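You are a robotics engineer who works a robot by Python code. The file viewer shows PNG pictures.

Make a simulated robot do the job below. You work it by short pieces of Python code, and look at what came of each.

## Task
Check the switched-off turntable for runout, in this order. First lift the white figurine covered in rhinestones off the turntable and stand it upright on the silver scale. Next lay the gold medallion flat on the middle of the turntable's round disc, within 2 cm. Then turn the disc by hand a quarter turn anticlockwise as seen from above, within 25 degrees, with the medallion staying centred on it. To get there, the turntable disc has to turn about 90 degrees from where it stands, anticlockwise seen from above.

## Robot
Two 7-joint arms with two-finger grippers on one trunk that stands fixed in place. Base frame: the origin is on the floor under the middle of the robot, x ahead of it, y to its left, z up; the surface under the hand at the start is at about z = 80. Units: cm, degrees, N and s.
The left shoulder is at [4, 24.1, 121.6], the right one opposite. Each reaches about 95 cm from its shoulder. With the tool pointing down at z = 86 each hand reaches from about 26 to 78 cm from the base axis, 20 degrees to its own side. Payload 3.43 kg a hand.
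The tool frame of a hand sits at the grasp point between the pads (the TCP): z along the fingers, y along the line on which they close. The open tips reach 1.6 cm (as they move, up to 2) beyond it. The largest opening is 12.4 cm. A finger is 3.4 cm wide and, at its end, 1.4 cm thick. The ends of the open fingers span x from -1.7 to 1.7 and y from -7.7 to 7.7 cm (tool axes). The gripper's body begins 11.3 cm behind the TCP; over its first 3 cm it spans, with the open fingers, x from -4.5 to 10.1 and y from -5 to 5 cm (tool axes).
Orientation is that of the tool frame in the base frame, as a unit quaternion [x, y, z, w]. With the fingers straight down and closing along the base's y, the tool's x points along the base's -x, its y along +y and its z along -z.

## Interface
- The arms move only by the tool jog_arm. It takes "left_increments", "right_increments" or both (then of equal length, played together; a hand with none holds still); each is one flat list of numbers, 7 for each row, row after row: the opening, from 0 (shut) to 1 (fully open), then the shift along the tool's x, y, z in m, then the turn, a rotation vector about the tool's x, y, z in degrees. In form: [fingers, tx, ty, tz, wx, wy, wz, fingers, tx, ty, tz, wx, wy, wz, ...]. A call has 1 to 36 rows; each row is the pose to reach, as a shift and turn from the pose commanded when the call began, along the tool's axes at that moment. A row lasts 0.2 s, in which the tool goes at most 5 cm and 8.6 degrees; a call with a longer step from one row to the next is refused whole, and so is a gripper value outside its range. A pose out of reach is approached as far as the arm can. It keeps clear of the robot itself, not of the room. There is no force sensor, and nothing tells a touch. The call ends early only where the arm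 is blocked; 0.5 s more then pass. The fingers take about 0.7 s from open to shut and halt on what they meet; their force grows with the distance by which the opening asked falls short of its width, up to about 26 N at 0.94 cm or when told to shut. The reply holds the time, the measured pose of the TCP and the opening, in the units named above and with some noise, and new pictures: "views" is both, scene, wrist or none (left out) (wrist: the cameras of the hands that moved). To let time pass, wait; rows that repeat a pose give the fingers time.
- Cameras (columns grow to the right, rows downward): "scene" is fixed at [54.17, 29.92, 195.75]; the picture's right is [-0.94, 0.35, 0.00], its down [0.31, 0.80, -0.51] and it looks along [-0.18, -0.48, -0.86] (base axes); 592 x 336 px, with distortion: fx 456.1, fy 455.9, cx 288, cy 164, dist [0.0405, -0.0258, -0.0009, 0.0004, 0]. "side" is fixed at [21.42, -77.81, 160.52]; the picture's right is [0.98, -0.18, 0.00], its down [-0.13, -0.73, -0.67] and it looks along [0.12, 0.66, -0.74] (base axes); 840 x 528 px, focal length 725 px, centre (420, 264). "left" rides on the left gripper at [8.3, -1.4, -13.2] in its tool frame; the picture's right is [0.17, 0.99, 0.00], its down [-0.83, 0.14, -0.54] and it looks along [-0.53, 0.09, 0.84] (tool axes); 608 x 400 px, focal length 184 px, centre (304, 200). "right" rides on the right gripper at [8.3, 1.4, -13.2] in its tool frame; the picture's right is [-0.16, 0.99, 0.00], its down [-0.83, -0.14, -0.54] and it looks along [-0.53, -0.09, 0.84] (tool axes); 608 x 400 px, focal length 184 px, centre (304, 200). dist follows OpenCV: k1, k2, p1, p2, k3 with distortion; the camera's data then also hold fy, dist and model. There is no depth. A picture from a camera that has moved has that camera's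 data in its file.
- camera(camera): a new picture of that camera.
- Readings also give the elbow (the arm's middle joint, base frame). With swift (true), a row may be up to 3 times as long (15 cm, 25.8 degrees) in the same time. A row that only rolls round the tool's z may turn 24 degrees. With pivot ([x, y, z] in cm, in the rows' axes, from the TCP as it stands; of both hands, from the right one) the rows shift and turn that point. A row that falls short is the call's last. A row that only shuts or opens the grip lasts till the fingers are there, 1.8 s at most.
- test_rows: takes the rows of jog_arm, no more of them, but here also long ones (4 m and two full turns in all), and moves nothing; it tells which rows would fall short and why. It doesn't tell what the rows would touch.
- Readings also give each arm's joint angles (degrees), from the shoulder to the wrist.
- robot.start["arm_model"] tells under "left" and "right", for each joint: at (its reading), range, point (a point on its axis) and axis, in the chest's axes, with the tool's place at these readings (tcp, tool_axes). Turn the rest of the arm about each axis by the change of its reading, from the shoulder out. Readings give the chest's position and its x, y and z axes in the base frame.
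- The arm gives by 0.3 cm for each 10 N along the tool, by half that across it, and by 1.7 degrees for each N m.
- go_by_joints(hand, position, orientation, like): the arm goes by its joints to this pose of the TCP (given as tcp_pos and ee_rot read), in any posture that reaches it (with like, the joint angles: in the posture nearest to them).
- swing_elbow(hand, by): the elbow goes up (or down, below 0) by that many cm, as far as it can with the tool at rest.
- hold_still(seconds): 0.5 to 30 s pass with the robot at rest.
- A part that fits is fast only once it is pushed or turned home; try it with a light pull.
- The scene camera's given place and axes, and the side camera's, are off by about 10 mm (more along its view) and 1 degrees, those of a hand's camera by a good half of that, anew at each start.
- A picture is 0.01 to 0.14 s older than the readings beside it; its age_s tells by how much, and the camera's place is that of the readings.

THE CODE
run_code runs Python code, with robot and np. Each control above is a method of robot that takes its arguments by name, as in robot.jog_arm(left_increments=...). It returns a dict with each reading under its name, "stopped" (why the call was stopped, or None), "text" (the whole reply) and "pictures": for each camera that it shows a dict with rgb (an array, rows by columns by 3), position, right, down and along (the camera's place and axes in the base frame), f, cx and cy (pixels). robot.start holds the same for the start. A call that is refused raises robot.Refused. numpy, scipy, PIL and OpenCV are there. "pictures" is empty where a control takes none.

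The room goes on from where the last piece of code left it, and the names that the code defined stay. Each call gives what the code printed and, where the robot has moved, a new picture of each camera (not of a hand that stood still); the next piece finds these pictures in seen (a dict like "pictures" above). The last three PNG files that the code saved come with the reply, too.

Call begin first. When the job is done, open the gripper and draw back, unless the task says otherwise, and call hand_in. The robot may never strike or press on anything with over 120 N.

Request:
begin()

```text
The code runs in /workdir/runs/start0.
time: 0.0
left_tcp_pos: [35.12, 53.21, 113.44]
left_ee_rot: [0.0, 1.0, 0.0, 0.0]
left_opening: 12.39
left_joint angles: [97.7, -8.3, 70.1, 109.4, -53.5, -136.2, -53.5]
left_elbow: [40.1, 21.53, 127.42]
right_tcp_pos: [46.01, -52.35, 117.13]
right_ee_rot: [0.195, 0.981, 0.0, 0.001]
right_opening: 12.38
right_joint angles: [105.0, -9.4, 76.4, 88.5, -55.1, -134.4, -10.7]
right_elbow: [39.09, -21.1, 131.73]
chest position: [0.04, -0.17, 121.5]
chest axes: [[1.0, 0.0, 0.0], [0.0, 1.0, 0.0], [0.0, 0.0, 1.0]]
at 0 s; pictures: scene, right, left, side
```

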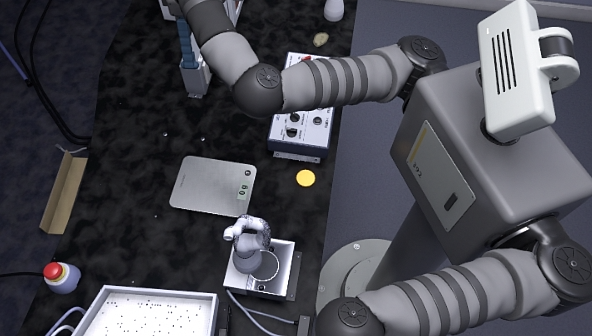

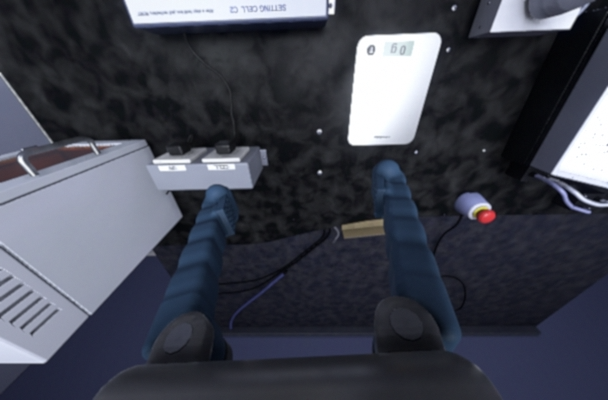

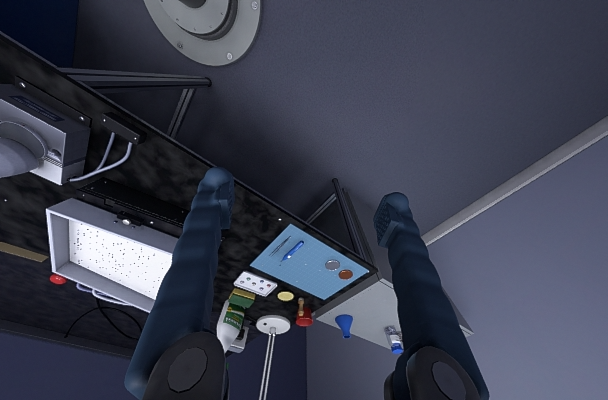

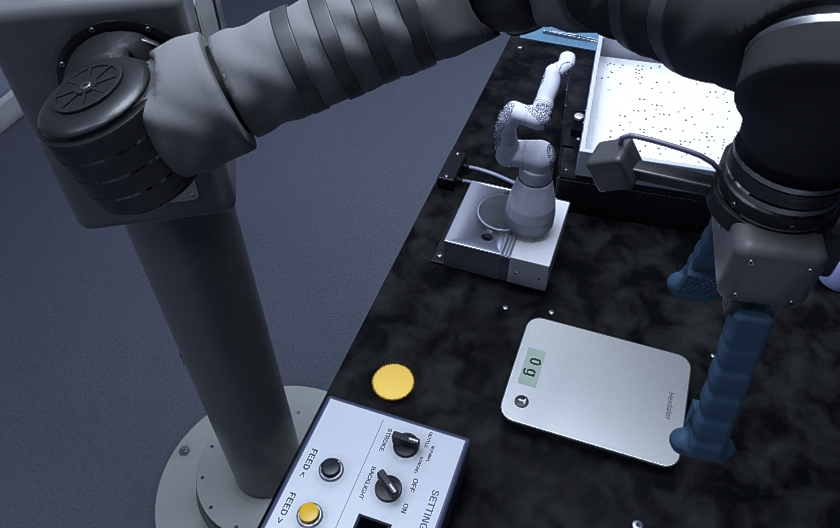

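```python
from PIL import Image
import cv2, json
print(robot.start.keys())
for k,v in robot.start.items():
    if k not in('pictures','text'): print(k,v)
P=robot.start['pictures']
for k,v in P.items(): print(k,{a:(b if a!='rgb' else b.shape) for a,b in v.items()})
def crop(p,box,s,name):
    im=Image.fromarray(np.asarray(p['rgb']).astype(np.uint8)).crop(box)
    im=im.resize((im.width*s,im.height*s),Image.BICUBIC); im.save(name)
crop(P['scene'],(150,130,350,336),5,'a.png')
crop(P['side'],(400,30,620,310),4,'b.png')
crop(P['left'],(0,50,160,230),5,'c.png')
```

```text
dict_keys(['stopped', 'text', 'time', 'left_tcp_pos', 'left_ee_rot', 'left_opening', 'left_joint angles', 'left_elbow', 'right_tcp_pos', 'right_ee_rot', 'right_opening', 'right_joint angles', 'right_elbow', 'chest position', 'chest axes', 'pictures', 'arm_model'])
stopped None
time 0.0
left_tcp_pos [35.12, 53.21, 113.44]
left_ee_rot [0.0, 1.0, 0.0, 0.0]
left_opening 12.39
left_joint angles [97.7, -8.3, 70.1, 109.4, -53.5, -136.2, -53.5]
left_elbow [40.1, 21.53, 127.42]
right_tcp_pos [46.01, -52.35, 117.13]
right_ee_rot [0.195, 0.981, 0.0, 0.001]
right_opening 12.38
right_joint angles [105.0, -9.4, 76.4, 88.5, -55.1, -134.4, -10.7]
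right_elbow [39.09, -21.1, 131.73]
chest position [0.04, -0.17, 121.5]
chest axes [[1.0, 0.0, 0.0], [0.0, 1.0, 0.0], [0.0, 0.0, 1.0]]
arm_model {'left': {'at': [97.71, -8.25, 70.09, 109.37, -53.51, -136.22, -53.46], 'range': [[-66.0, 170.0], [-23.0, 147.0], [-147.0, 147.0], [2.0, 144.0], [-164.0, 164.0], [-164.0, 164.0], [-172.0, 172.0]], 'point': [[4.0, 16.83, 0.0], [4.0, 24.12, 0.0], [14.78, 22.55, 1.46], [40.2, 21.77, 5.97], [40.6, 32.17, 9.84], [35.12, 53.11, 16.43], [35.12, 53.11, 10.93]], 'axis': [[0.0, -1.0, 0.0], [-0.1342, 0.0, 0.991], [-0.9807, 0.1435, -0.1328], [-0.1746, -0.337, 0.9252], [0.2422, -0.9254, -0.2914], [0.6956, -0.5159, 0.5], [0.0002, -0.0002, 1.0]], 'slides': [False, False, False, False, False, False, False], 'tcp': [35.11, 53.11, -8.07], 'tool_axes': [[-1.0, 0.0003, 0.0002], [0.0003, 1.0, 0.0002], [-0.0002, 0.0002, -1.0]]}, 'right': {'at': [105.05, -9.37, 76.41, 88.51, -55.13, -134.35, -10.68], 'range': [[-66.0, 170.0], [-23.0, 147.0], [-147.0, 147.0], [2.0, 144.0], [-164.0, 164.0], [-164.0, 164.0], [-172.0, 172.0]], 'point': [[4.0, -16.84, 0.0], [4.0, -24.13, 0.0], [14.47, -22.34, 2.81], [39.19, -21.16, 10.22], [43.39, -30.73, 13.92], [46.03, -52.33, 20.13], [46.03, -52.33, 14.63]], 'axis': [[0.0, -1.0, 0.0], [0.2596, 0.0, -0.9657], [0.9528, 0.1628, 0.2562], [0.2893, -0.2318, -0.9287], [0.1165, -0.9545, 0.2746], [-0.4735, -0.7255, -0.4994], [-0.0005, -0.0007, -1.0]], 'slides': [False, False, False, False, False, False, False], 'tcp': [46.02, -52.35, -4.37], 'tool_axes': [[-0.9242, 0.3819, 0.0002], [0.3819, 0.9242, -0.0008], [-0.0005, -0.0007, -1.0]]}}
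scene {'position': array([ 54.17,  29.92, 195.75]), 'right': array([-0.935 ,  0.3546,  0.    ]), 'down': array([ 0.3051,  0.8046, -0.5095]), 'along': array([-0.1807, -0.4764, -0.8605]), 'f': 456.1, 'cx': 288.0, 'cy': 164.0, 'fy': 455.9, 'dist': array([ 0.0405, -0.0258, -0.0009,  0.0004,  0.    ]), 'model': 'radial', 'age_s': 0.106, 'rgb': (336, 592, 3)}
right {'position': array([ 38.95, -47.84, 130.41]), 'right': array([5.295e-01, 8.483e-01, 5.000e-04]), 'down': array([ 0.7147, -0.4465,  0.5384]), 'along': array([ 0.457 , -0.2848, -0.8426]), 'f': 184.4, 'cx': 304.0, 'cy': 200.0, 'age_s': 0.114, 'rgb': (400, 608, 3)}
left {'position': array([ 26.83,  51.64, 126.8 ]), 'right': array([-1.646e-01,  9.863e-01,  7.000e-04]), 'down': array([0.8312, 0.1383, 0.5386]), 'along': array([ 0.5311,  0.0892, -0.8425]), 'f': 184.4, 'cx': 304.0, 'cy': 200.0, 'age_s': 0.107, 'rgb': (400, 608, 3)}
side {'position': array([ 21.42, -77.81, 160.52]), 'right': array([ 0.9838, -0.1792,  0.    ]), 'down': array([-0.1327, -0.7287, -0.6719]), 'along': array([ 0.1204,  0.661 , -0.7406]), 'f': 725.3, 'cx': 420.0, 'cy': 264.0, 'age_s': 0.116, 'rgb': (528, 840, 3)}
at 0 s; pictures: a.png, b.png, c.png
```

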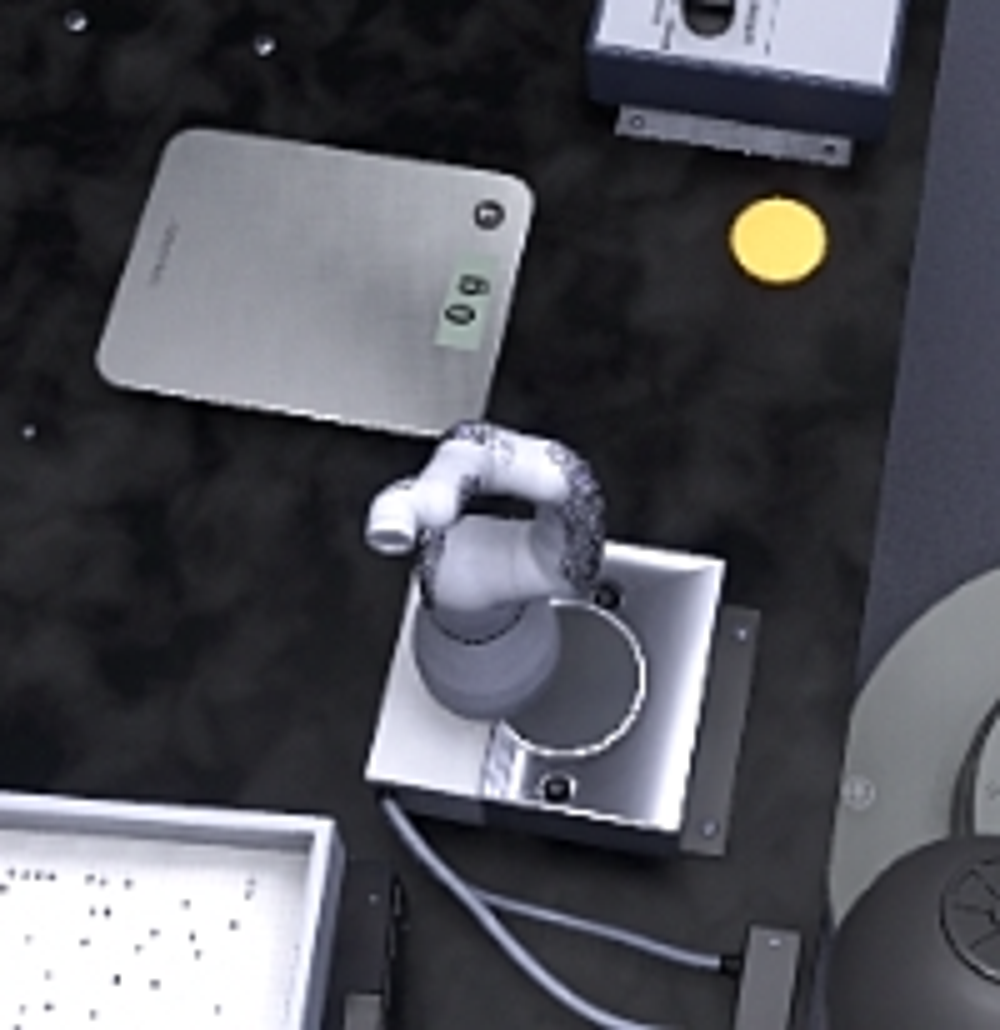

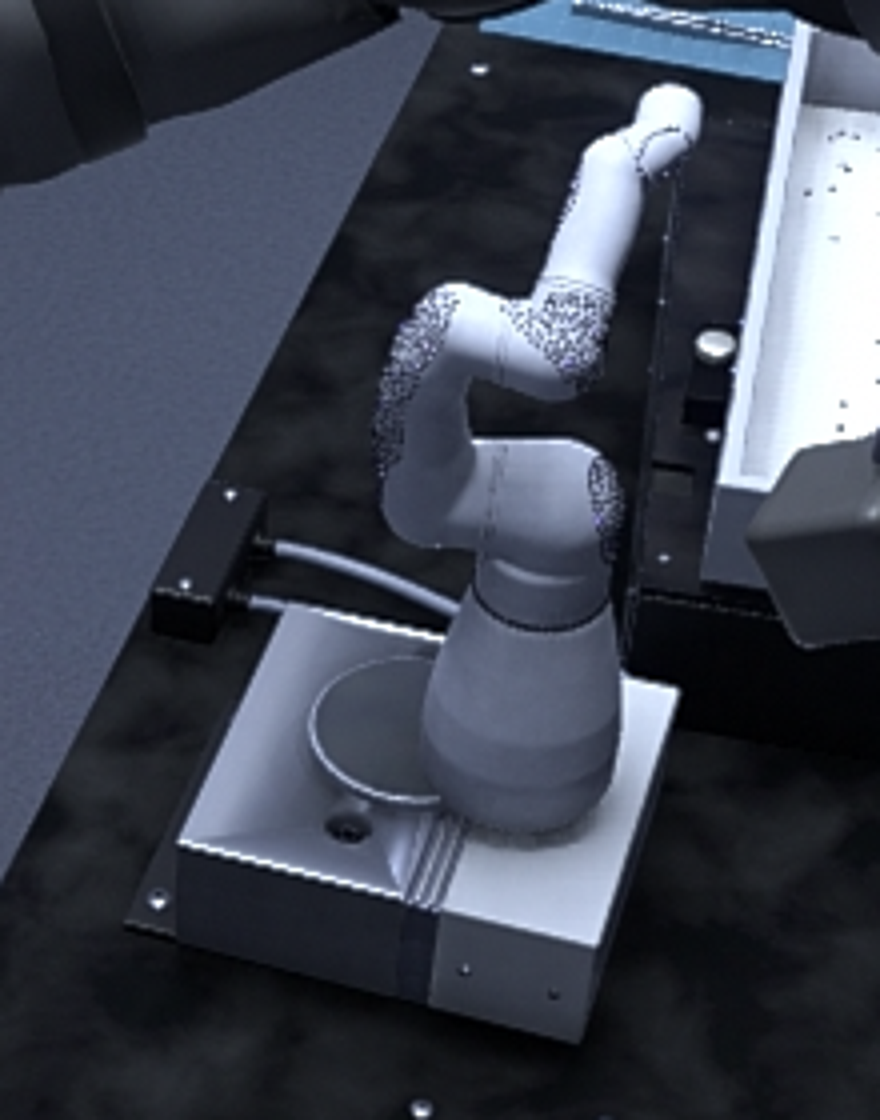

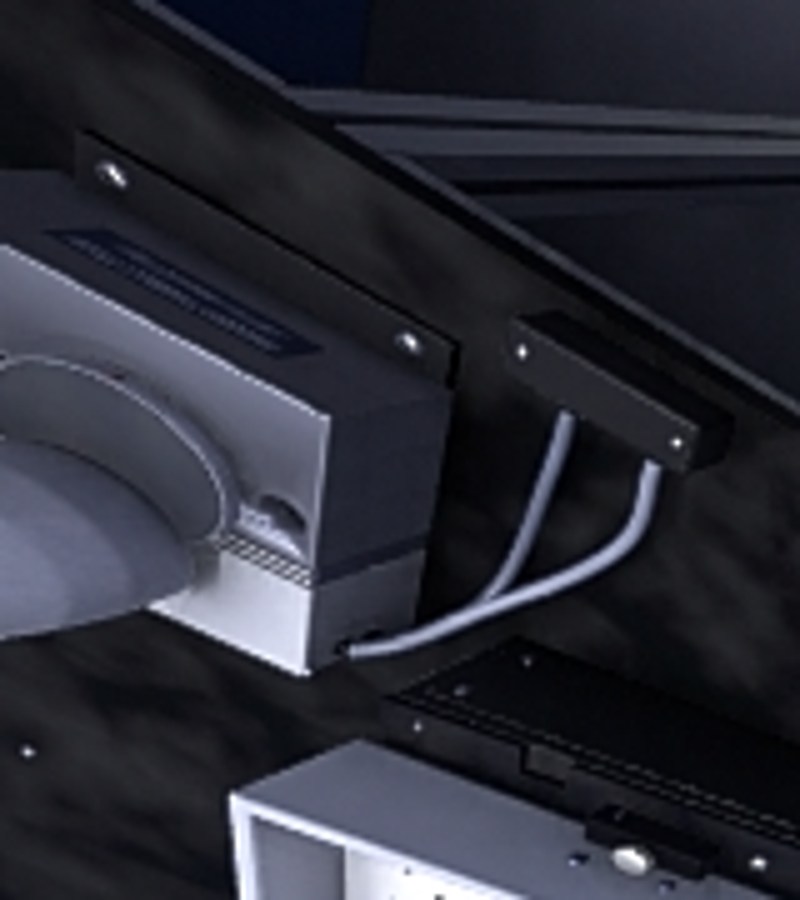

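```python
from scipy.spatial.transform import Rotation as R
np.set_printoptions(precision=2,suppress=True)
def ray(p,u,v):
    if 'dist' in p:
        K=np.array([[p['f'],0,p['cx']],[0,p.get('fy',p['f']),p['cy']],[0,0,1]])
        x,y=cv2.undistortPoints(np.array([[[u,v]]],float),K,np.array(p['dist'],float))[0,0]
    else: x,y=(u-p['cx'])/p['f'],(v-p['cy'])/p['f']
    d=np.array(p['along'])+x*np.array(p['right'])+y*np.array(p['down'])
    return np.array(p['position'],float),d/np.linalg.norm(d)
def onz(p,u,v,z):
    o,d=ray(p,u,v); return o+d*(z-o[2])/d[2]
def tri(*obs):
    A=np.zeros((3,3));b=np.zeros(3);rs=[]
    for p,u,v in obs:
        o,d=ray(p,u,v);M=np.eye(3)-np.outer(d,d);A+=M;b+=M@o;rs.append((o,M))
    x=np.linalg.solve(A,b)
    return x,np.array([np.linalg.norm(M@(x-o)) for o,M in rs])
def proj(p,X):
    d=np.array(X,float)-p['position'];z=d@p['along'];x=d@p['right']/z;y=d@p['down']/z
    if 'dist' in p:
        k1,k2,p1,p2,k3=p['dist'];r2=x*x+y*y;s=1+k1*r2+k2*r2*r2
        x,y=x*s+2*p1*x*y+p2*(r2+2*x*x),y*s+p1*(r2+2*y*y)+2*p2*x*y
    return np.array([p['cx']+p['f']*x,p['cy']+p.get('fy',p['f'])*y])
S,D=P['scene'],P['side']
sc=lambda x,y:(S,150+x/5-.5,130+y/5-.5)
sd=lambda x,y:(D,400+x/4-.5,30+y/4-.5)
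print('medal',tri(sc(778,240),(D,393,381)))
print('box near -x -y',tri(sc(724,562),sd(180,843)))
print('box -x +y',tri(sc(680,830),sd(286,604)))
print('box +x +y',tri(sc(366,778),sd(680,688)))
print('box +x -y',onz(*sd(598,945),87))
print('disc',tri(sc(568,678),sd(405,728)))
print('tip',tri(sc(392,520),sd(668,115)))
print('scale T',tri(sc(489,214),(D,521,401)))
print('scale disp',tri(sc(468,300),(D,531,367)))
print('bead',tri(sc(264,44),(D,637,523)))
print('screw',tri(sc(741,633),sd(157,899)))
print('hole',tri(sc(607,597),sd(349,828)))
```

```text
medal (array([ 27.26, -27.06,  82.15]), array([0.09, 0.09]))
box near -x -y (array([37.76, -8.39, 86.98]), array([0.18, 0.18]))
box -x +y (array([44.42,  3.33, 86.95]), array([0.28, 0.28]))
box +x +y (array([57.58, -4.18, 87.28]), array([0.27, 0.27]))
box +x -y [ 50.65 -15.67  87.  ]
disc (array([46.92, -5.14, 87.94]), array([0.39, 0.39]))
tip (array([ 52.85,  -5.44, 112.62]), array([0.35, 0.35]))
scale T (array([ 42.19, -33.65,  83.58]), array([0.17, 0.17]))
scale disp (array([ 44.91, -28.95,  83.37]), array([0.22, 0.22]))
bead (array([ 50.92, -50.18,  82.32]), array([0.21, 0.21]))
screw (array([37.51, -6.26, 81.86]), array([0.23, 0.23]))
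hole (array([43.84, -8.73, 86.96]), array([0.21, 0.21]))
at 0 s; pictures: none, as the robot has not moved
```

```python
cmd={h:[np.array(robot.start[h+'_tcp_pos'],float),R.from_quat(robot.start[h+'_ee_rot']),1.0] for h in('left','right')}
last=dict(robot.start)
def rot(z,y):
    z=np.array(z,float);z/=np.linalg.norm(z);y=np.array(y,float);y-=z*(y@z);y/=np.linalg.norm(y)
    return R.from_matrix(np.column_stack([np.cross(y,z),y,z]))
def rotzx(z,x):
    z=np.array(z,float);z/=np.linalg.norm(z);x=np.array(x,float);x-=z*(x@z);x/=np.linalg.norm(x)
    return R.from_matrix(np.column_stack([x,np.cross(z,x),z]))
def mkrows(h,way,step=3.0,ang=7.0):
    p0,r0,g0=cmd[h];rows=[];pa,ra,ga=p0,r0,g0
    for (p,r,g) in way:
        p=pa if p is None else np.array(p,float); r=ra if r is None else r; g=ga if g is None else g
        rv=(ra.inv()*r).as_rotvec()
        n=int(max(1,np.ceil(np.linalg.norm(p-pa)/step),np.ceil(np.degrees(np.linalg.norm(rv))/ang)))
        for i in range(1,n+1):
            t=i/n;pp=pa+(p-pa)*t;rr=ra*R.from_rotvec(rv*t)
            rows.append((pp,rr,g))
        pa,ra,ga=p,r,g
    return rows
def flat(h,rows):
    p0,r0,_=cmd[h];out=[]
    for pp,rr,g in rows:
        out+= [float(g)]+list(map(float,r0.inv().apply(pp-p0)/100))+list(map(float,(r0.inv()*rr).as_rotvec(degrees=True)))
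    return out
def rep(h,res):
    e=(R.from_quat(res[h+'_ee_rot'])*cmd[h][1].inv()).as_rotvec(degrees=True)
    print(h,'t',res['time'],'pos',res[h+'_tcp_pos'],'err',np.array(res[h+'_tcp_pos'])-cmd[h][0],'rerr',e,'open',res[h+'_opening'],'J',res[h+'_joint angles'],'elb',res[h+'_elbow'],'stopped',res['stopped'])
def play(h,rows,views='none'):
    global last
    for i in range(0,len(rows),36):
        ch=rows[i:i+36]
        kw={h+'_increments':flat(h,ch)}
        if views!='none': kw['views']=views
        res=robot.jog_arm(**kw);last=res
        cmd[h]=[ch[-1][0].copy(),ch[-1][1],ch[-1][2]]
        bad=np.linalg.norm(np.array(res[h+'_tcp_pos'])-cmd[h][0])>1.0
        if res['stopped'] or bad:
            rep(h,res);print(res['text'])
            cmd[h][0]=np.array(res[h+'_tcp_pos'],float);cmd[h][1]=R.from_quat(res[h+'_ee_rot'])
            raise RuntimeError('stopped')
    rep(h,res);return res
def go(h,p=None,r=None,g=None,step=3.0,ang=7.0):
    return play(h,mkrows(h,[(p,r,g)],step,ang))
def test(h,way,step=8,ang=15):
    rows=mkrows(h,way,step,ang)
    res=robot.test_rows(**{h+'_increments':flat(h,rows)});print(len(rows),res['text'])
    return res
def grip(h,g,n=2):
    return play(h,[(cmd[h][0],cmd[h][1],g)]*n)
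def snap(c):
    return robot.camera(camera=c)['pictures'][c]
# right: look at figure from -y side
rR=rotzx([0.0,0.5,-0.866],[0,0,1])
print(rR.as_matrix())
test('right',[([50,-35,112],rotzx([0,0.7,-0.7],[0,0,1]),None)])
test('right',[([45,-30,110],rotzx([0.3,0.7,-0.7],[-1,0,0]),None)])
test('left',[([42,20,112],rotzx([0.2,-0.7,-0.7],[0,0,1]),None)])
test('left',[([42,20,112],rotzx([0,0,-1],[-1,1,0]),None)])
```

```text
[[-0.    1.   -0.  ]
 [ 0.87  0.    0.5 ]
 [ 0.5  -0.   -0.87]]
6 every row is in reach
4 every row is in reach
8 every row is in reach
5 left hand would fall short: row 3, 4, 5 (row 3: the arm would meet the robot's body; short by 1.6 cm and 2.0 degrees; another posture of the arm reaches the last pose)
at 0 s; pictures: scene, side
```

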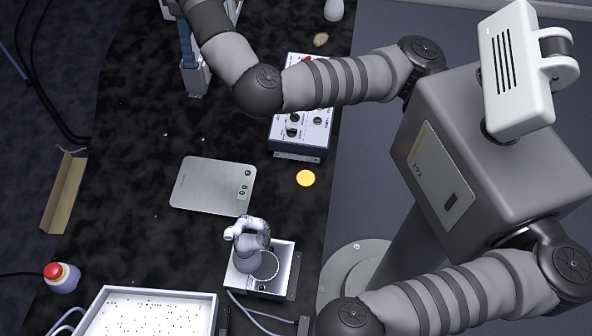

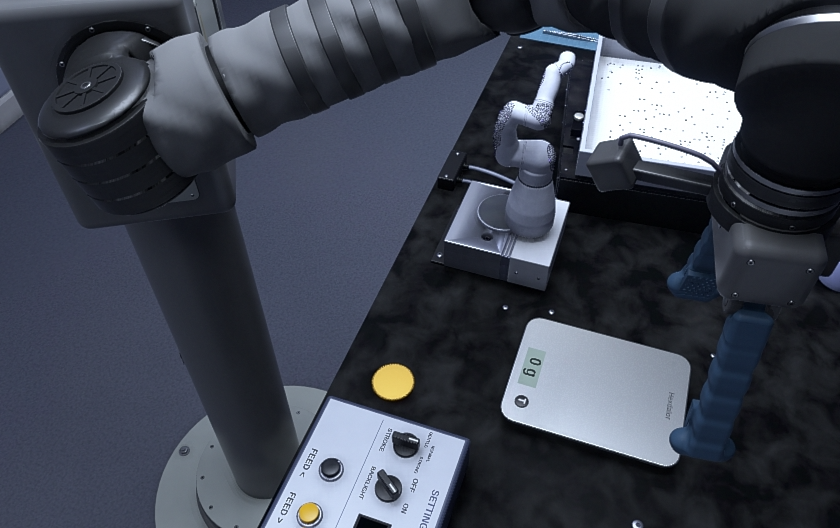

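```python
r1=rotzx([0.15,0.7,-0.7],[0,0,1])
test('right',[([47,-28,112],r1,None)])
go('right',[47,-28,112],r1)
```

```text
6 every row is in reach
right t 3.1 pos [47.01, -27.92, 112.06] err [0.01 0.08 0.06] rerr [ 0.07  0.21 -0.14] open 12.38 J [129.0, -16.1, 122.1, 110.0, -54.8, -131.7, 73.0] elb [33.07, -16.62, 142.75] stopped None
at 3 s; pictures: scene, right, side
```

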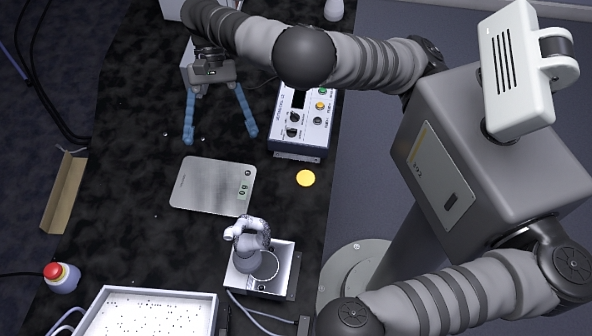

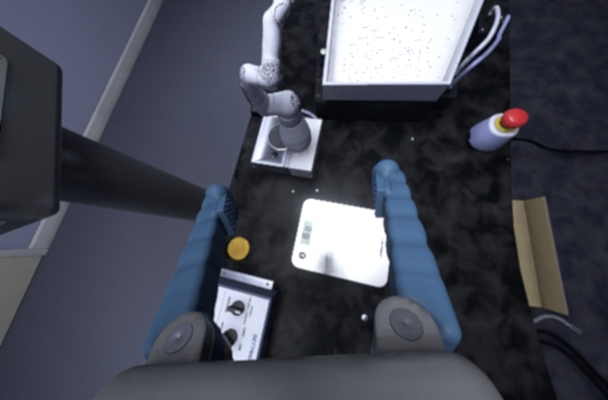

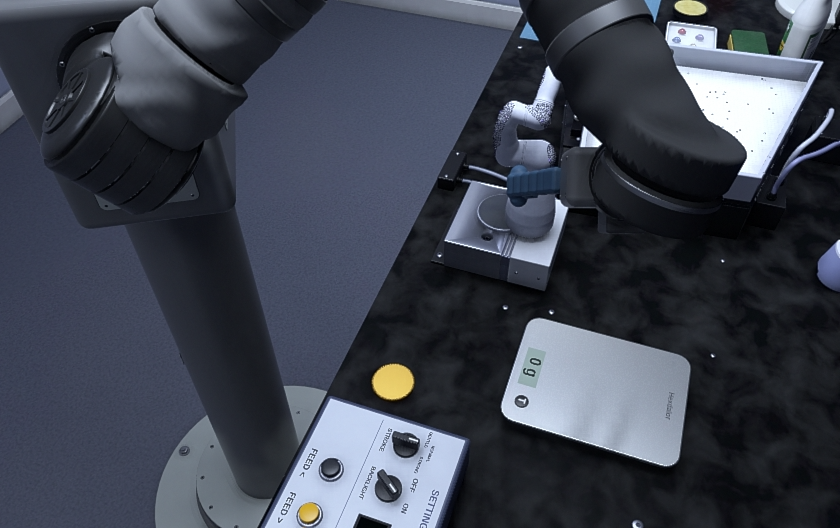

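```python
V={}
V['r1']=seen['right']
r2=rotzx([0.3,0.9,-0.3],[0,0,1])
test('right',[([46,-22,102],r2,None)])
r3=rotzx([0.3,0.9,0],[0,0,1])
test('right',[([46,-22,102],r2,None),([46,-22,97],r3,None),([51,-7,97],r3,None)])
r4=rotzx([0.5,0.866,-0.3],[0,0,1])
test('right',[([43,-20,102],r4,None),([51,-7,97],r4,None),([51,-7,102],r4,None),([53,-35,102],r4,None),([53,-35,93],r4,None)])
```

```text
2 every row is in reach
6 right hand would fall short: row 4, 5, 6 (row 4: joint 3, 6 at its end (1 is at the shoulder); short by 0.8 cm and 3.0 degrees; another posture of the arm reaches the last pose)
13 right hand would fall short: row 5, 6, 7, 8 (row 5: the arm would meet the robot's body; short by 1.4 cm and 0.0 degrees; another posture of the arm reaches the last pose)
at 3 s; pictures: scene, side
```

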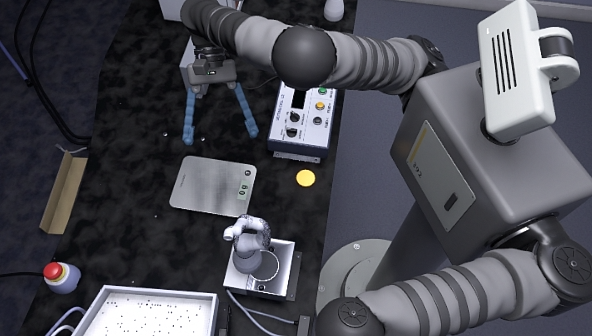

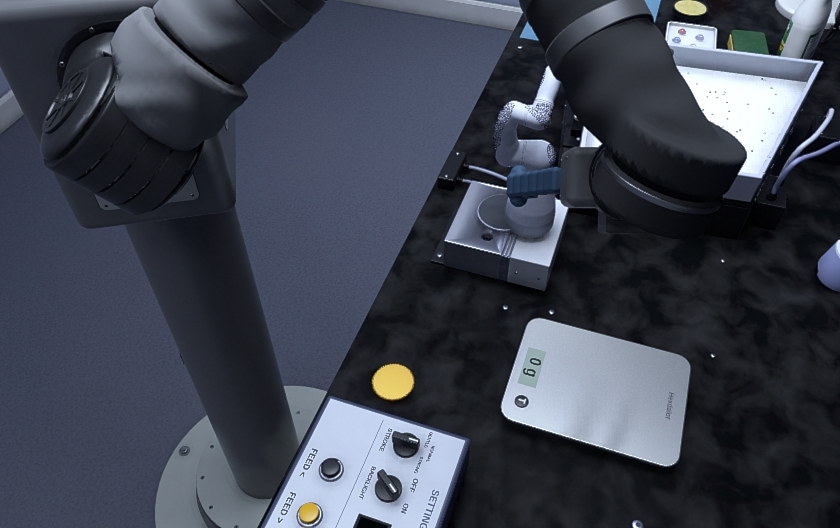

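```python
from scipy.optimize import least_squares
AM=robot.start['arm_model'];CH=np.array([0.0,0.0,121.5])
def fk(h,q):
    m=AM[h];Rm=np.eye(3);t=np.zeros(3);pts=[]
    for i in range(7):
        a=np.array(m['axis'][i]);a=a/np.linalg.norm(a);p=np.array(m['point'][i])
        pts.append(Rm@p+t+CH)
        Ri=R.from_rotvec(a*np.radians(q[i]-m['at'][i])).as_matrix()
        t=t+Rm@(p-Ri@p);Rm=Rm@Ri
    return Rm@np.array(m['tcp'])+t+CH, R.from_matrix(Rm@np.array(m['tool_axes']).T), np.array(pts)
p,r,pts=fk('right',last['right_joint angles']);print(p,r.as_quat(),last['right_ee_rot'],pts)
def ik(h,p,r,q0,w=0.002):
    rg=np.array(AM[h]['range'])
    def f(q):
        pp,rr,_=fk(h,q)
        return np.r_[pp-p,(rr*r.inv()).as_rotvec()*30,w*(q-q0)]
    s=least_squares(f,np.clip(q0,rg[:,0]+1,rg[:,1]-1),bounds=(rg[:,0],rg[:,1]))
    return s.x,np.linalg.norm(s.fun[:6])
def iks(h,p,r,n=25,seed=0):
    rg=np.array(AM[h]['range']);rs=np.random.RandomState(seed);out=[]
    for i in range(n):
        q0=rs.uniform(rg[:,0],rg[:,1])*0.8
        q,e=ik(h,np.array(p,float),r,q0)
        if e<0.1:
            mar=np.min(np.minimum(q-rg[:,0],rg[:,1]-q));out.append((mar,q))
    out.sort(key=lambda a:-a[0])
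    for mar,q in out[:10]:
        pts=fk(h,q)[2];print(round(mar),q.round(0),'elb',pts[3].round(0),'wr',pts[5].round(0))
    return out
for z in([0.5,0.866,-0.2],[0.866,0.5,-0.2]):
    print(z);iks('right',[51,-7,97],rotzx(z,[0,0,1]));print();iks('right',[53,-35,93],rotzx(z,[0,0,1]))
```

```text
[ 46.98 -28.03 112.01] [ 0.72  0.58  0.3  -0.25] [0.718, 0.578, 0.301, -0.245] [[  4.   -16.84 121.5 ]
 [  4.   -24.13 121.5 ]
 [ 12.21 -21.08 128.14]
 [ 32.97 -16.51 142.82]
 [ 38.16 -25.72 139.46]
 [ 43.37 -45.17 129.14]
 [ 44.19 -41.32 125.3 ]]
[0.5, 0.866, -0.2]
24 [ 34.  57. -57. 120. -99.  13. -30.] elb [ 18. -53. 104.] wr [ 39. -28. 102.]
24 [ 41.  59. -67. 120. -99.   8. -26.] elb [ 19. -54. 106.] wr [ 39. -28. 102.]
24 [   4.   15.   -3.  120. -129.   75.  -65.] elb [ 10. -33.  86.] wr [ 39. -28. 102.]
24 [   8.   31.  -16.  120. -116.   53.  -52.] elb [ 11. -42.  90.] wr [ 39. -28. 102.]
24 [ 60.  61. -90. 120.  99.   5. 144.] elb [ 22. -55. 111.] wr [ 39. -28. 102.]
24 [   4.    9.    0.  120. -134.   82.  -70.] elb [ 10. -30.  86.] wr [ 39. -28. 102.]
24 [  18.   48.  -36.  120. -105.   29.  -40.] elb [ 15. -50.  98.] wr [ 39. -28. 102.]
24 [  21.   50.  -40.  120. -104.   26.  -38.] elb [ 15. -51.  99.] wr [ 39. -28. 102.]
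24 [  28.   55.  -49.  120. -101.   19.  -34.] elb [ 17. -53. 102.] wr [ 39. -28. 102.]
24 [  51.   61.  -79.  120. -125.    1.    7.] elb [ 20. -55. 109.] wr [ 39. -28. 102.]

55 [   3.   40.   12.   89.  -92.   87. -100.] elb [  9. -48.  94.] wr [ 41. -56.  98.]
55 [   4.   39.   13.   89.  -94.   88. -100.] elb [  9. -48.  94.] wr [ 41. -56.  98.]
55 [   4.   63.  -14.   89.  -52.   63. -109.] elb [  8. -56. 104.] wr [ 41. -56.  98.]
55 [   3.   61.  -11.   89.  -55.   64. -108.] elb [  8. -56. 103.] wr [ 41. -56.  98.]
55 [   6.   66.  -20.   89.  -45.   60. -113.] elb [  9. -57. 106.] wr [ 41. -56.  98.]
55 [   4.   62.  -13.   89.  -53.   63. -109.] elb [  8. -56. 104.] wr [ 41. -56.  98.]
53 [  13.   71.  -32.   89.  -34.   57. -119.] elb [ 10. -58. 109.] wr [ 41. -56.  98.]
53 [  13.   71.  -32.   89.  -34.   57. -119.] elb [ 10. -58. 109.] wr [ 41. -56.  98.]
51 [  15.   72.  -35.   89.  -32.   57. -121.] elb [ 10. -58. 110.] wr [ 41. -56.  98.]
41 [  35.   77.  -63.   89.  -17.   55. -131.] elb [ 12. -59. 113.] wr [ 41. -56.  98.]
[0.866, 0.5, -0.2]
10 [ 25.  48. -58. 134. 150.  53.  49.] elb [ 17. -49.  98.] wr [ 30. -19. 102.]
10 [ 55.  53. -92. 134. 136.  62.  73.] elb [ 24. -51. 107.] wr [ 30. -19. 102.]
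10 [   0.   25.  -26.  134.   21.  -50. -151.] elb [  7. -38.  88.] wr [ 30. -19. 102.]
10 [  12.   40.  -43.  134.    6.  -50. -122.] elb [ 13. -46.  93.] wr [ 30. -19. 102.]
10 [  17.   43.  -48.  134.    2.  -51. -115.] elb [ 14. -47.  95.] wr [ 30. -19. 102.]
10 [  18.   44.  -50.  134.    1.  -51. -112.] elb [ 15. -48.  96.] wr [ 30. -19. 102.]
10 [  14.   41.  -44.  134.    5.  -50. -120.] elb [ 13. -47.  94.] wr [ 30. -19. 102.]
10 [  27.   48.  -60.  134.   -3.  -53. -101.] elb [ 17. -50.  99.] wr [ 30. -19. 102.]
10 [  10.   38.  -40.  134.    8.  -49. -126.] elb [ 12. -45.  92.] wr [ 30. -19. 102.]
10 [ 30.  50. -64. 134.  -5. -54. -97.] elb [ 18. -50. 100.] wr [ 30. -19. 102.]

30 [-21.  62.  -0. 114. 130. -10. 110.] elb [  1. -57. 104.] wr [ 32. -47.  98.]
30 [-18.  45.  11. 114. 103. -31. 138.] elb [ -1. -50.  96.] wr [ 32. -47.  98.]
30 [  -5.   13.   30.  114. -125.   75.  -75.] elb [  4. -34.  86.] wr [ 32. -47.  98.]
30 [  -7.   17.   28.  114. -121.   70.  -72.] elb [  3. -36.  87.] wr [ 32. -47.  98.]
30 [ 21.  84. -60. 114. -94. -24.  -5.] elb [  8. -60. 116.] wr [ 32. -47.  98.]
30 [ -20.   68.   -5.  114.   -0.    6. -124.] elb [  2. -58. 108.] wr [ 32. -47.  98.]
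30 [-21.  60.   1. 114. -64.  12. -68.] elb [  0. -56. 103.] wr [ 32. -47.  98.]
30 [ -20.   68.   -5.  114.   -0.    6. -124.] elb [  2. -58. 108.] wr [ 32. -47.  98.]
30 [ 21.  84. -60. 114. -94. -24.  -5.] elb [  8. -60. 116.] wr [ 32. -47.  98.]
30 [-21.  65.  -3. 114. -33.   7. -94.] elb [  2. -57. 106.] wr [ 32. -47.  98.]
at 3 s; pictures: none, as the robot has not moved
```

```python
R0=P['right']
print('machine base',onz(R0,181,218,81.5))
for z in(95,100,105,110):print('machine top',z,onz(R0,148,140,z),onz(R0,88,320,z))
print('stand',onz(R0,267,165,81.5),onz(R0,267,150,81.5))
print('ctl box',tri((D,330,397),(S,329,148)),tri((D,468,437),(S,268,139)))
go('right',[46,-22,102],r2)
```

```text
machine base [  49.69 -103.18   81.5 ]
machine top 95 [ 31.18 -77.65  95.  ] [  60.64 -160.58   95.  ]
machine top 100 [ 32.27 -73.44 100.  ] [  57.58 -144.66  100.  ]
machine top 105 [ 33.37 -69.23 105.  ] [  54.51 -128.74  105.  ]
machine top 110 [ 34.47 -65.02 110.  ] [  51.45 -112.82  110.  ]
stand [ 50.08 -67.01  81.5 ] [ 46.71 -64.36  81.5 ]
ctl box (array([ 18.95, -31.04,  87.16]), array([0.27, 0.27])) (array([ 33.86, -39.51,  87.9 ]), array([0.04, 0.04]))
right t 4.5 pos [45.96, -22.03, 102.12] err [-0.04 -0.03  0.12] rerr [ 0.18 -0.06  0.16] open 12.38 J [117.9, -2.2, 141.9, 117.4, -37.4, -135.4, 57.9] elb [37.71, -24.55, 136.62] stopped None
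at 4 s; pictures: scene, right, side
```

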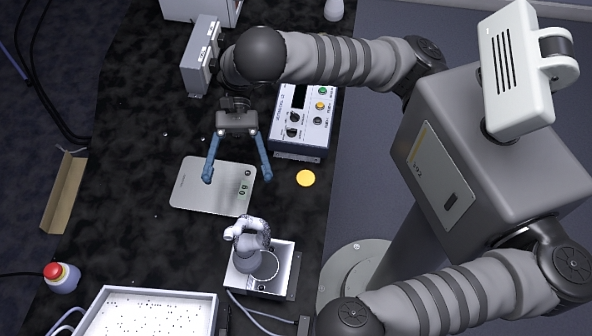

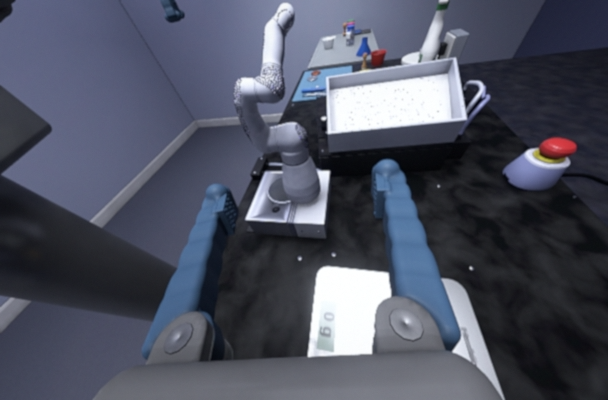

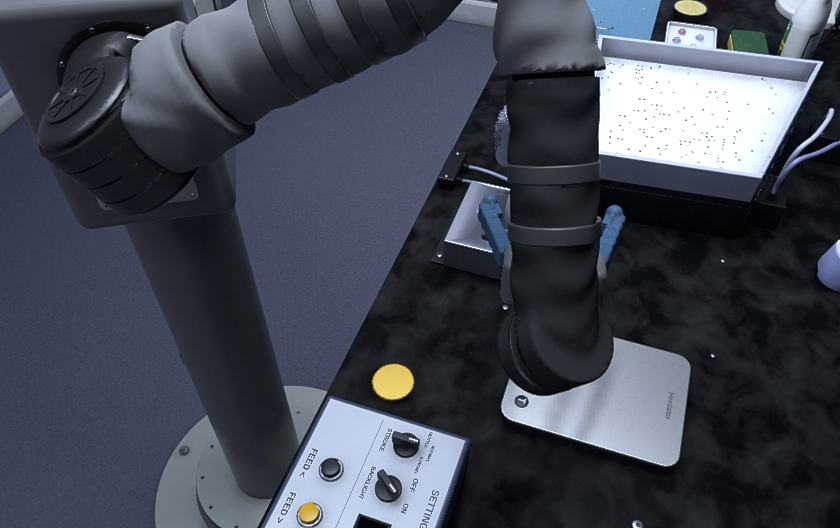

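```python
V['r2']=seen['right'];V['s2']=seen['scene']
crop(V['r2'],(200,0,360,250),4,'a.png')
crop(V['s2'],(150,0,350,130),5,'b.png')
l1=rotzx([0.3,-0.8,-0.5],[0,0,1])
test('left',[([42,18,108],l1,None)])
l1b=rotzx([0.3,-0.7,-0.7],[0,0,1])
test('left',[([42,18,110],l1b,None)])
```

```text
9 every row is in reach
8 left hand would fall short: row 8 (row 8: the arm would meet the robot's body; short by 0.7 cm and 2.0 degrees; another posture of the arm reaches the last pose)
at 4 s; pictures: scene, side, a.png, b.png
```

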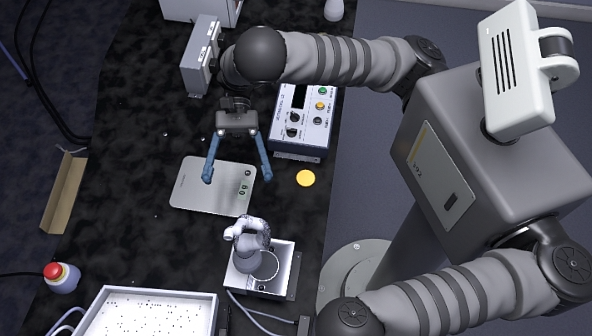

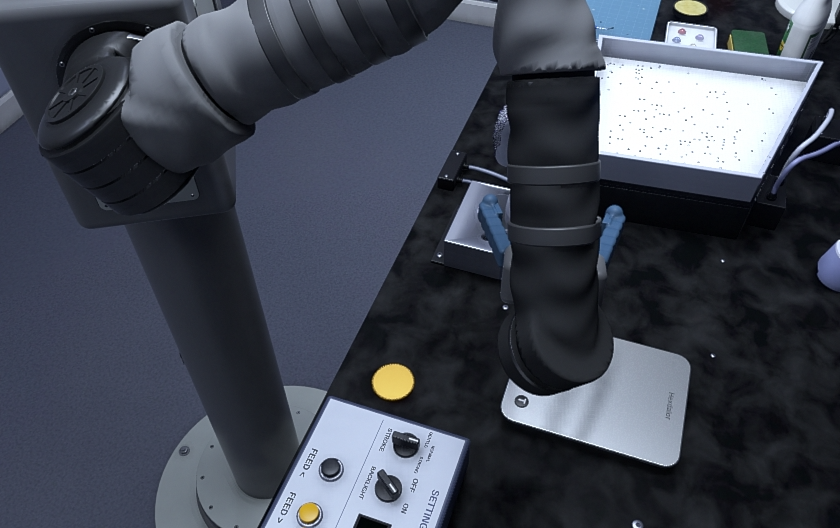

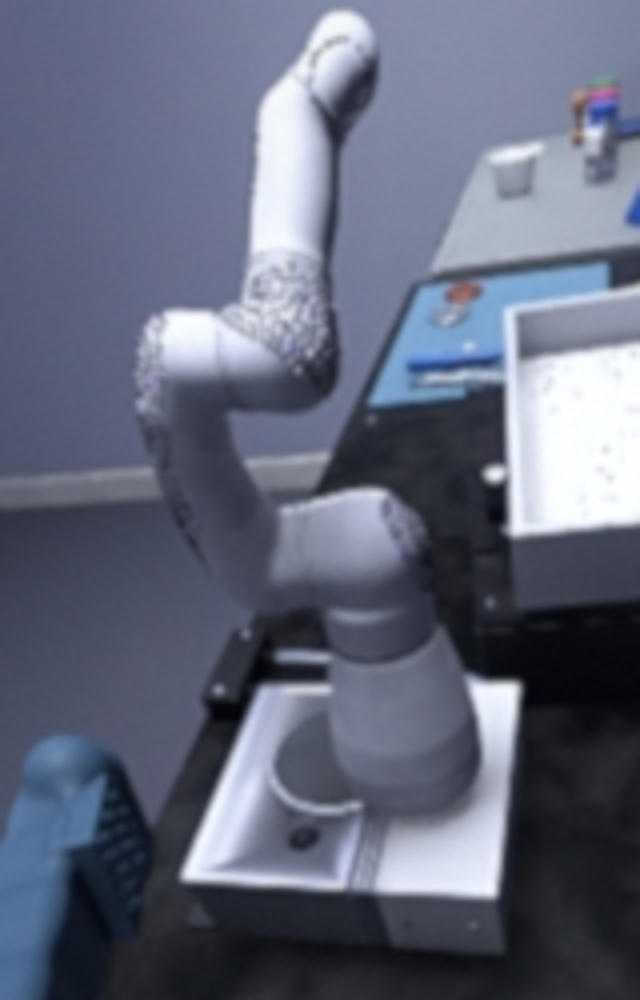

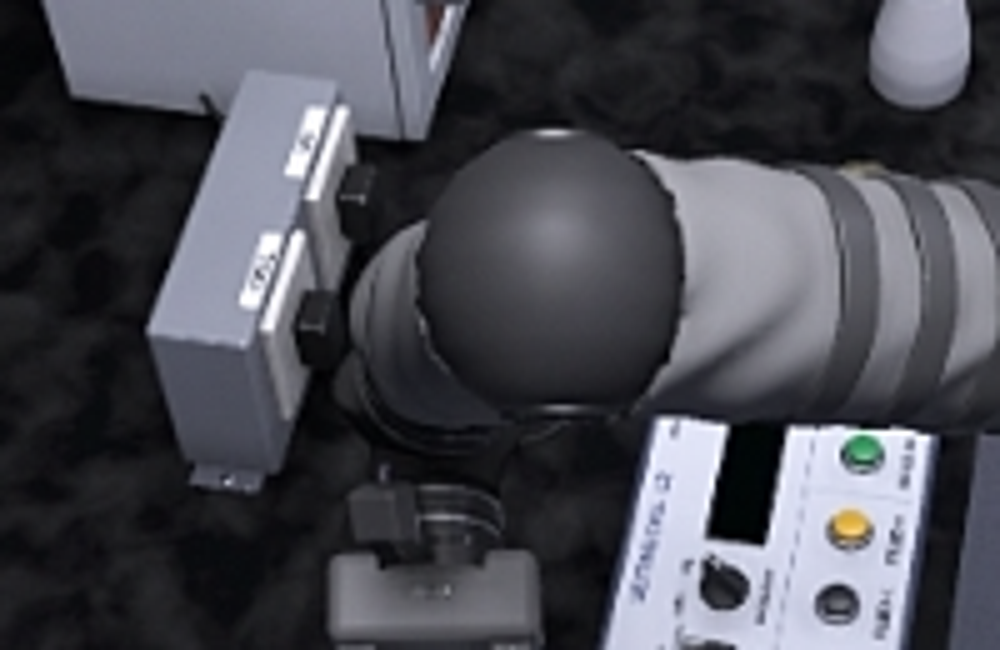

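```python
go('left',[42,18,108],l1)
V['l1']=snap('left')
crop(V['l1'],(200,0,400,250),4,'a.png')
```

```text
left t 8.5 pos [41.98, 18.02, 107.86] err [-0.02  0.02 -0.14] rerr [-0.04  0.14 -0.18] open 12.39 J [133.9, -17.7, 138.7, 133.3, -46.7, -122.9, 57.0] elb [31.4, 14.79, 144.66] stopped None
at 9 s; pictures: scene, left, side, a.png
```

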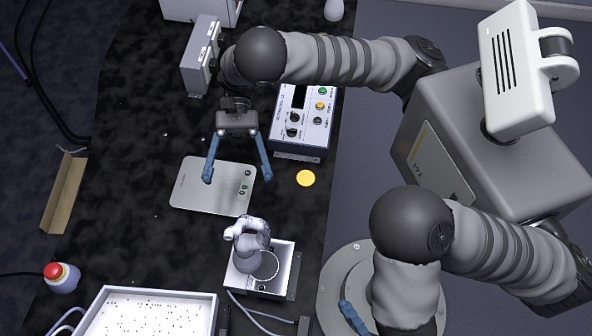

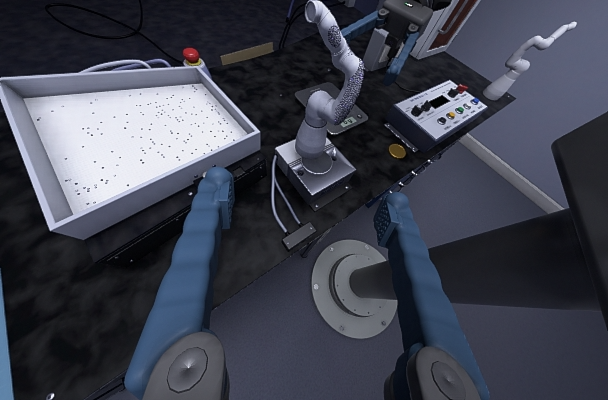

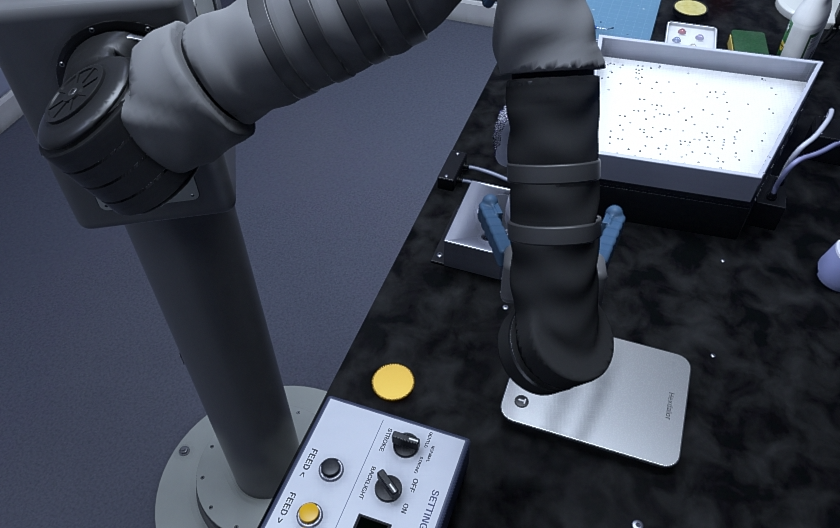

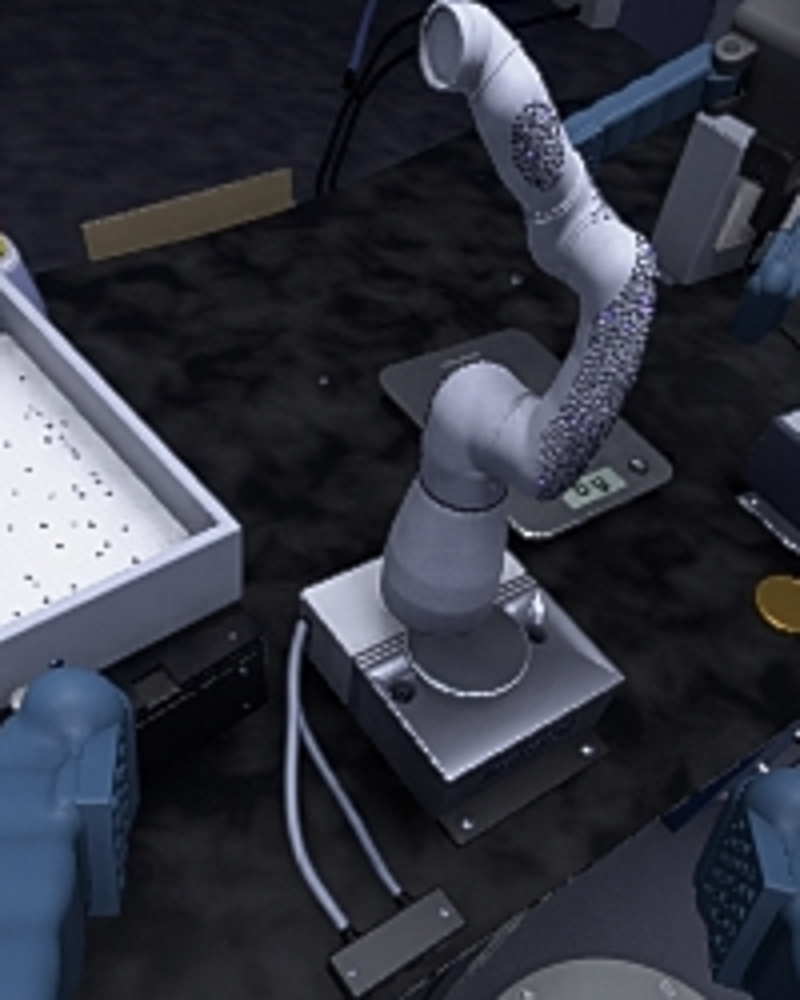

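```python
crop(V['r1'],(210,90,410,290),5,'a.png')
crop(V['r2'],(230,150,480,380),4,'b.png')
crop(V['l1'],(340,60,540,200),5,'c.png')
```

```text
at 9 s; pictures: a.png, b.png, c.png
```

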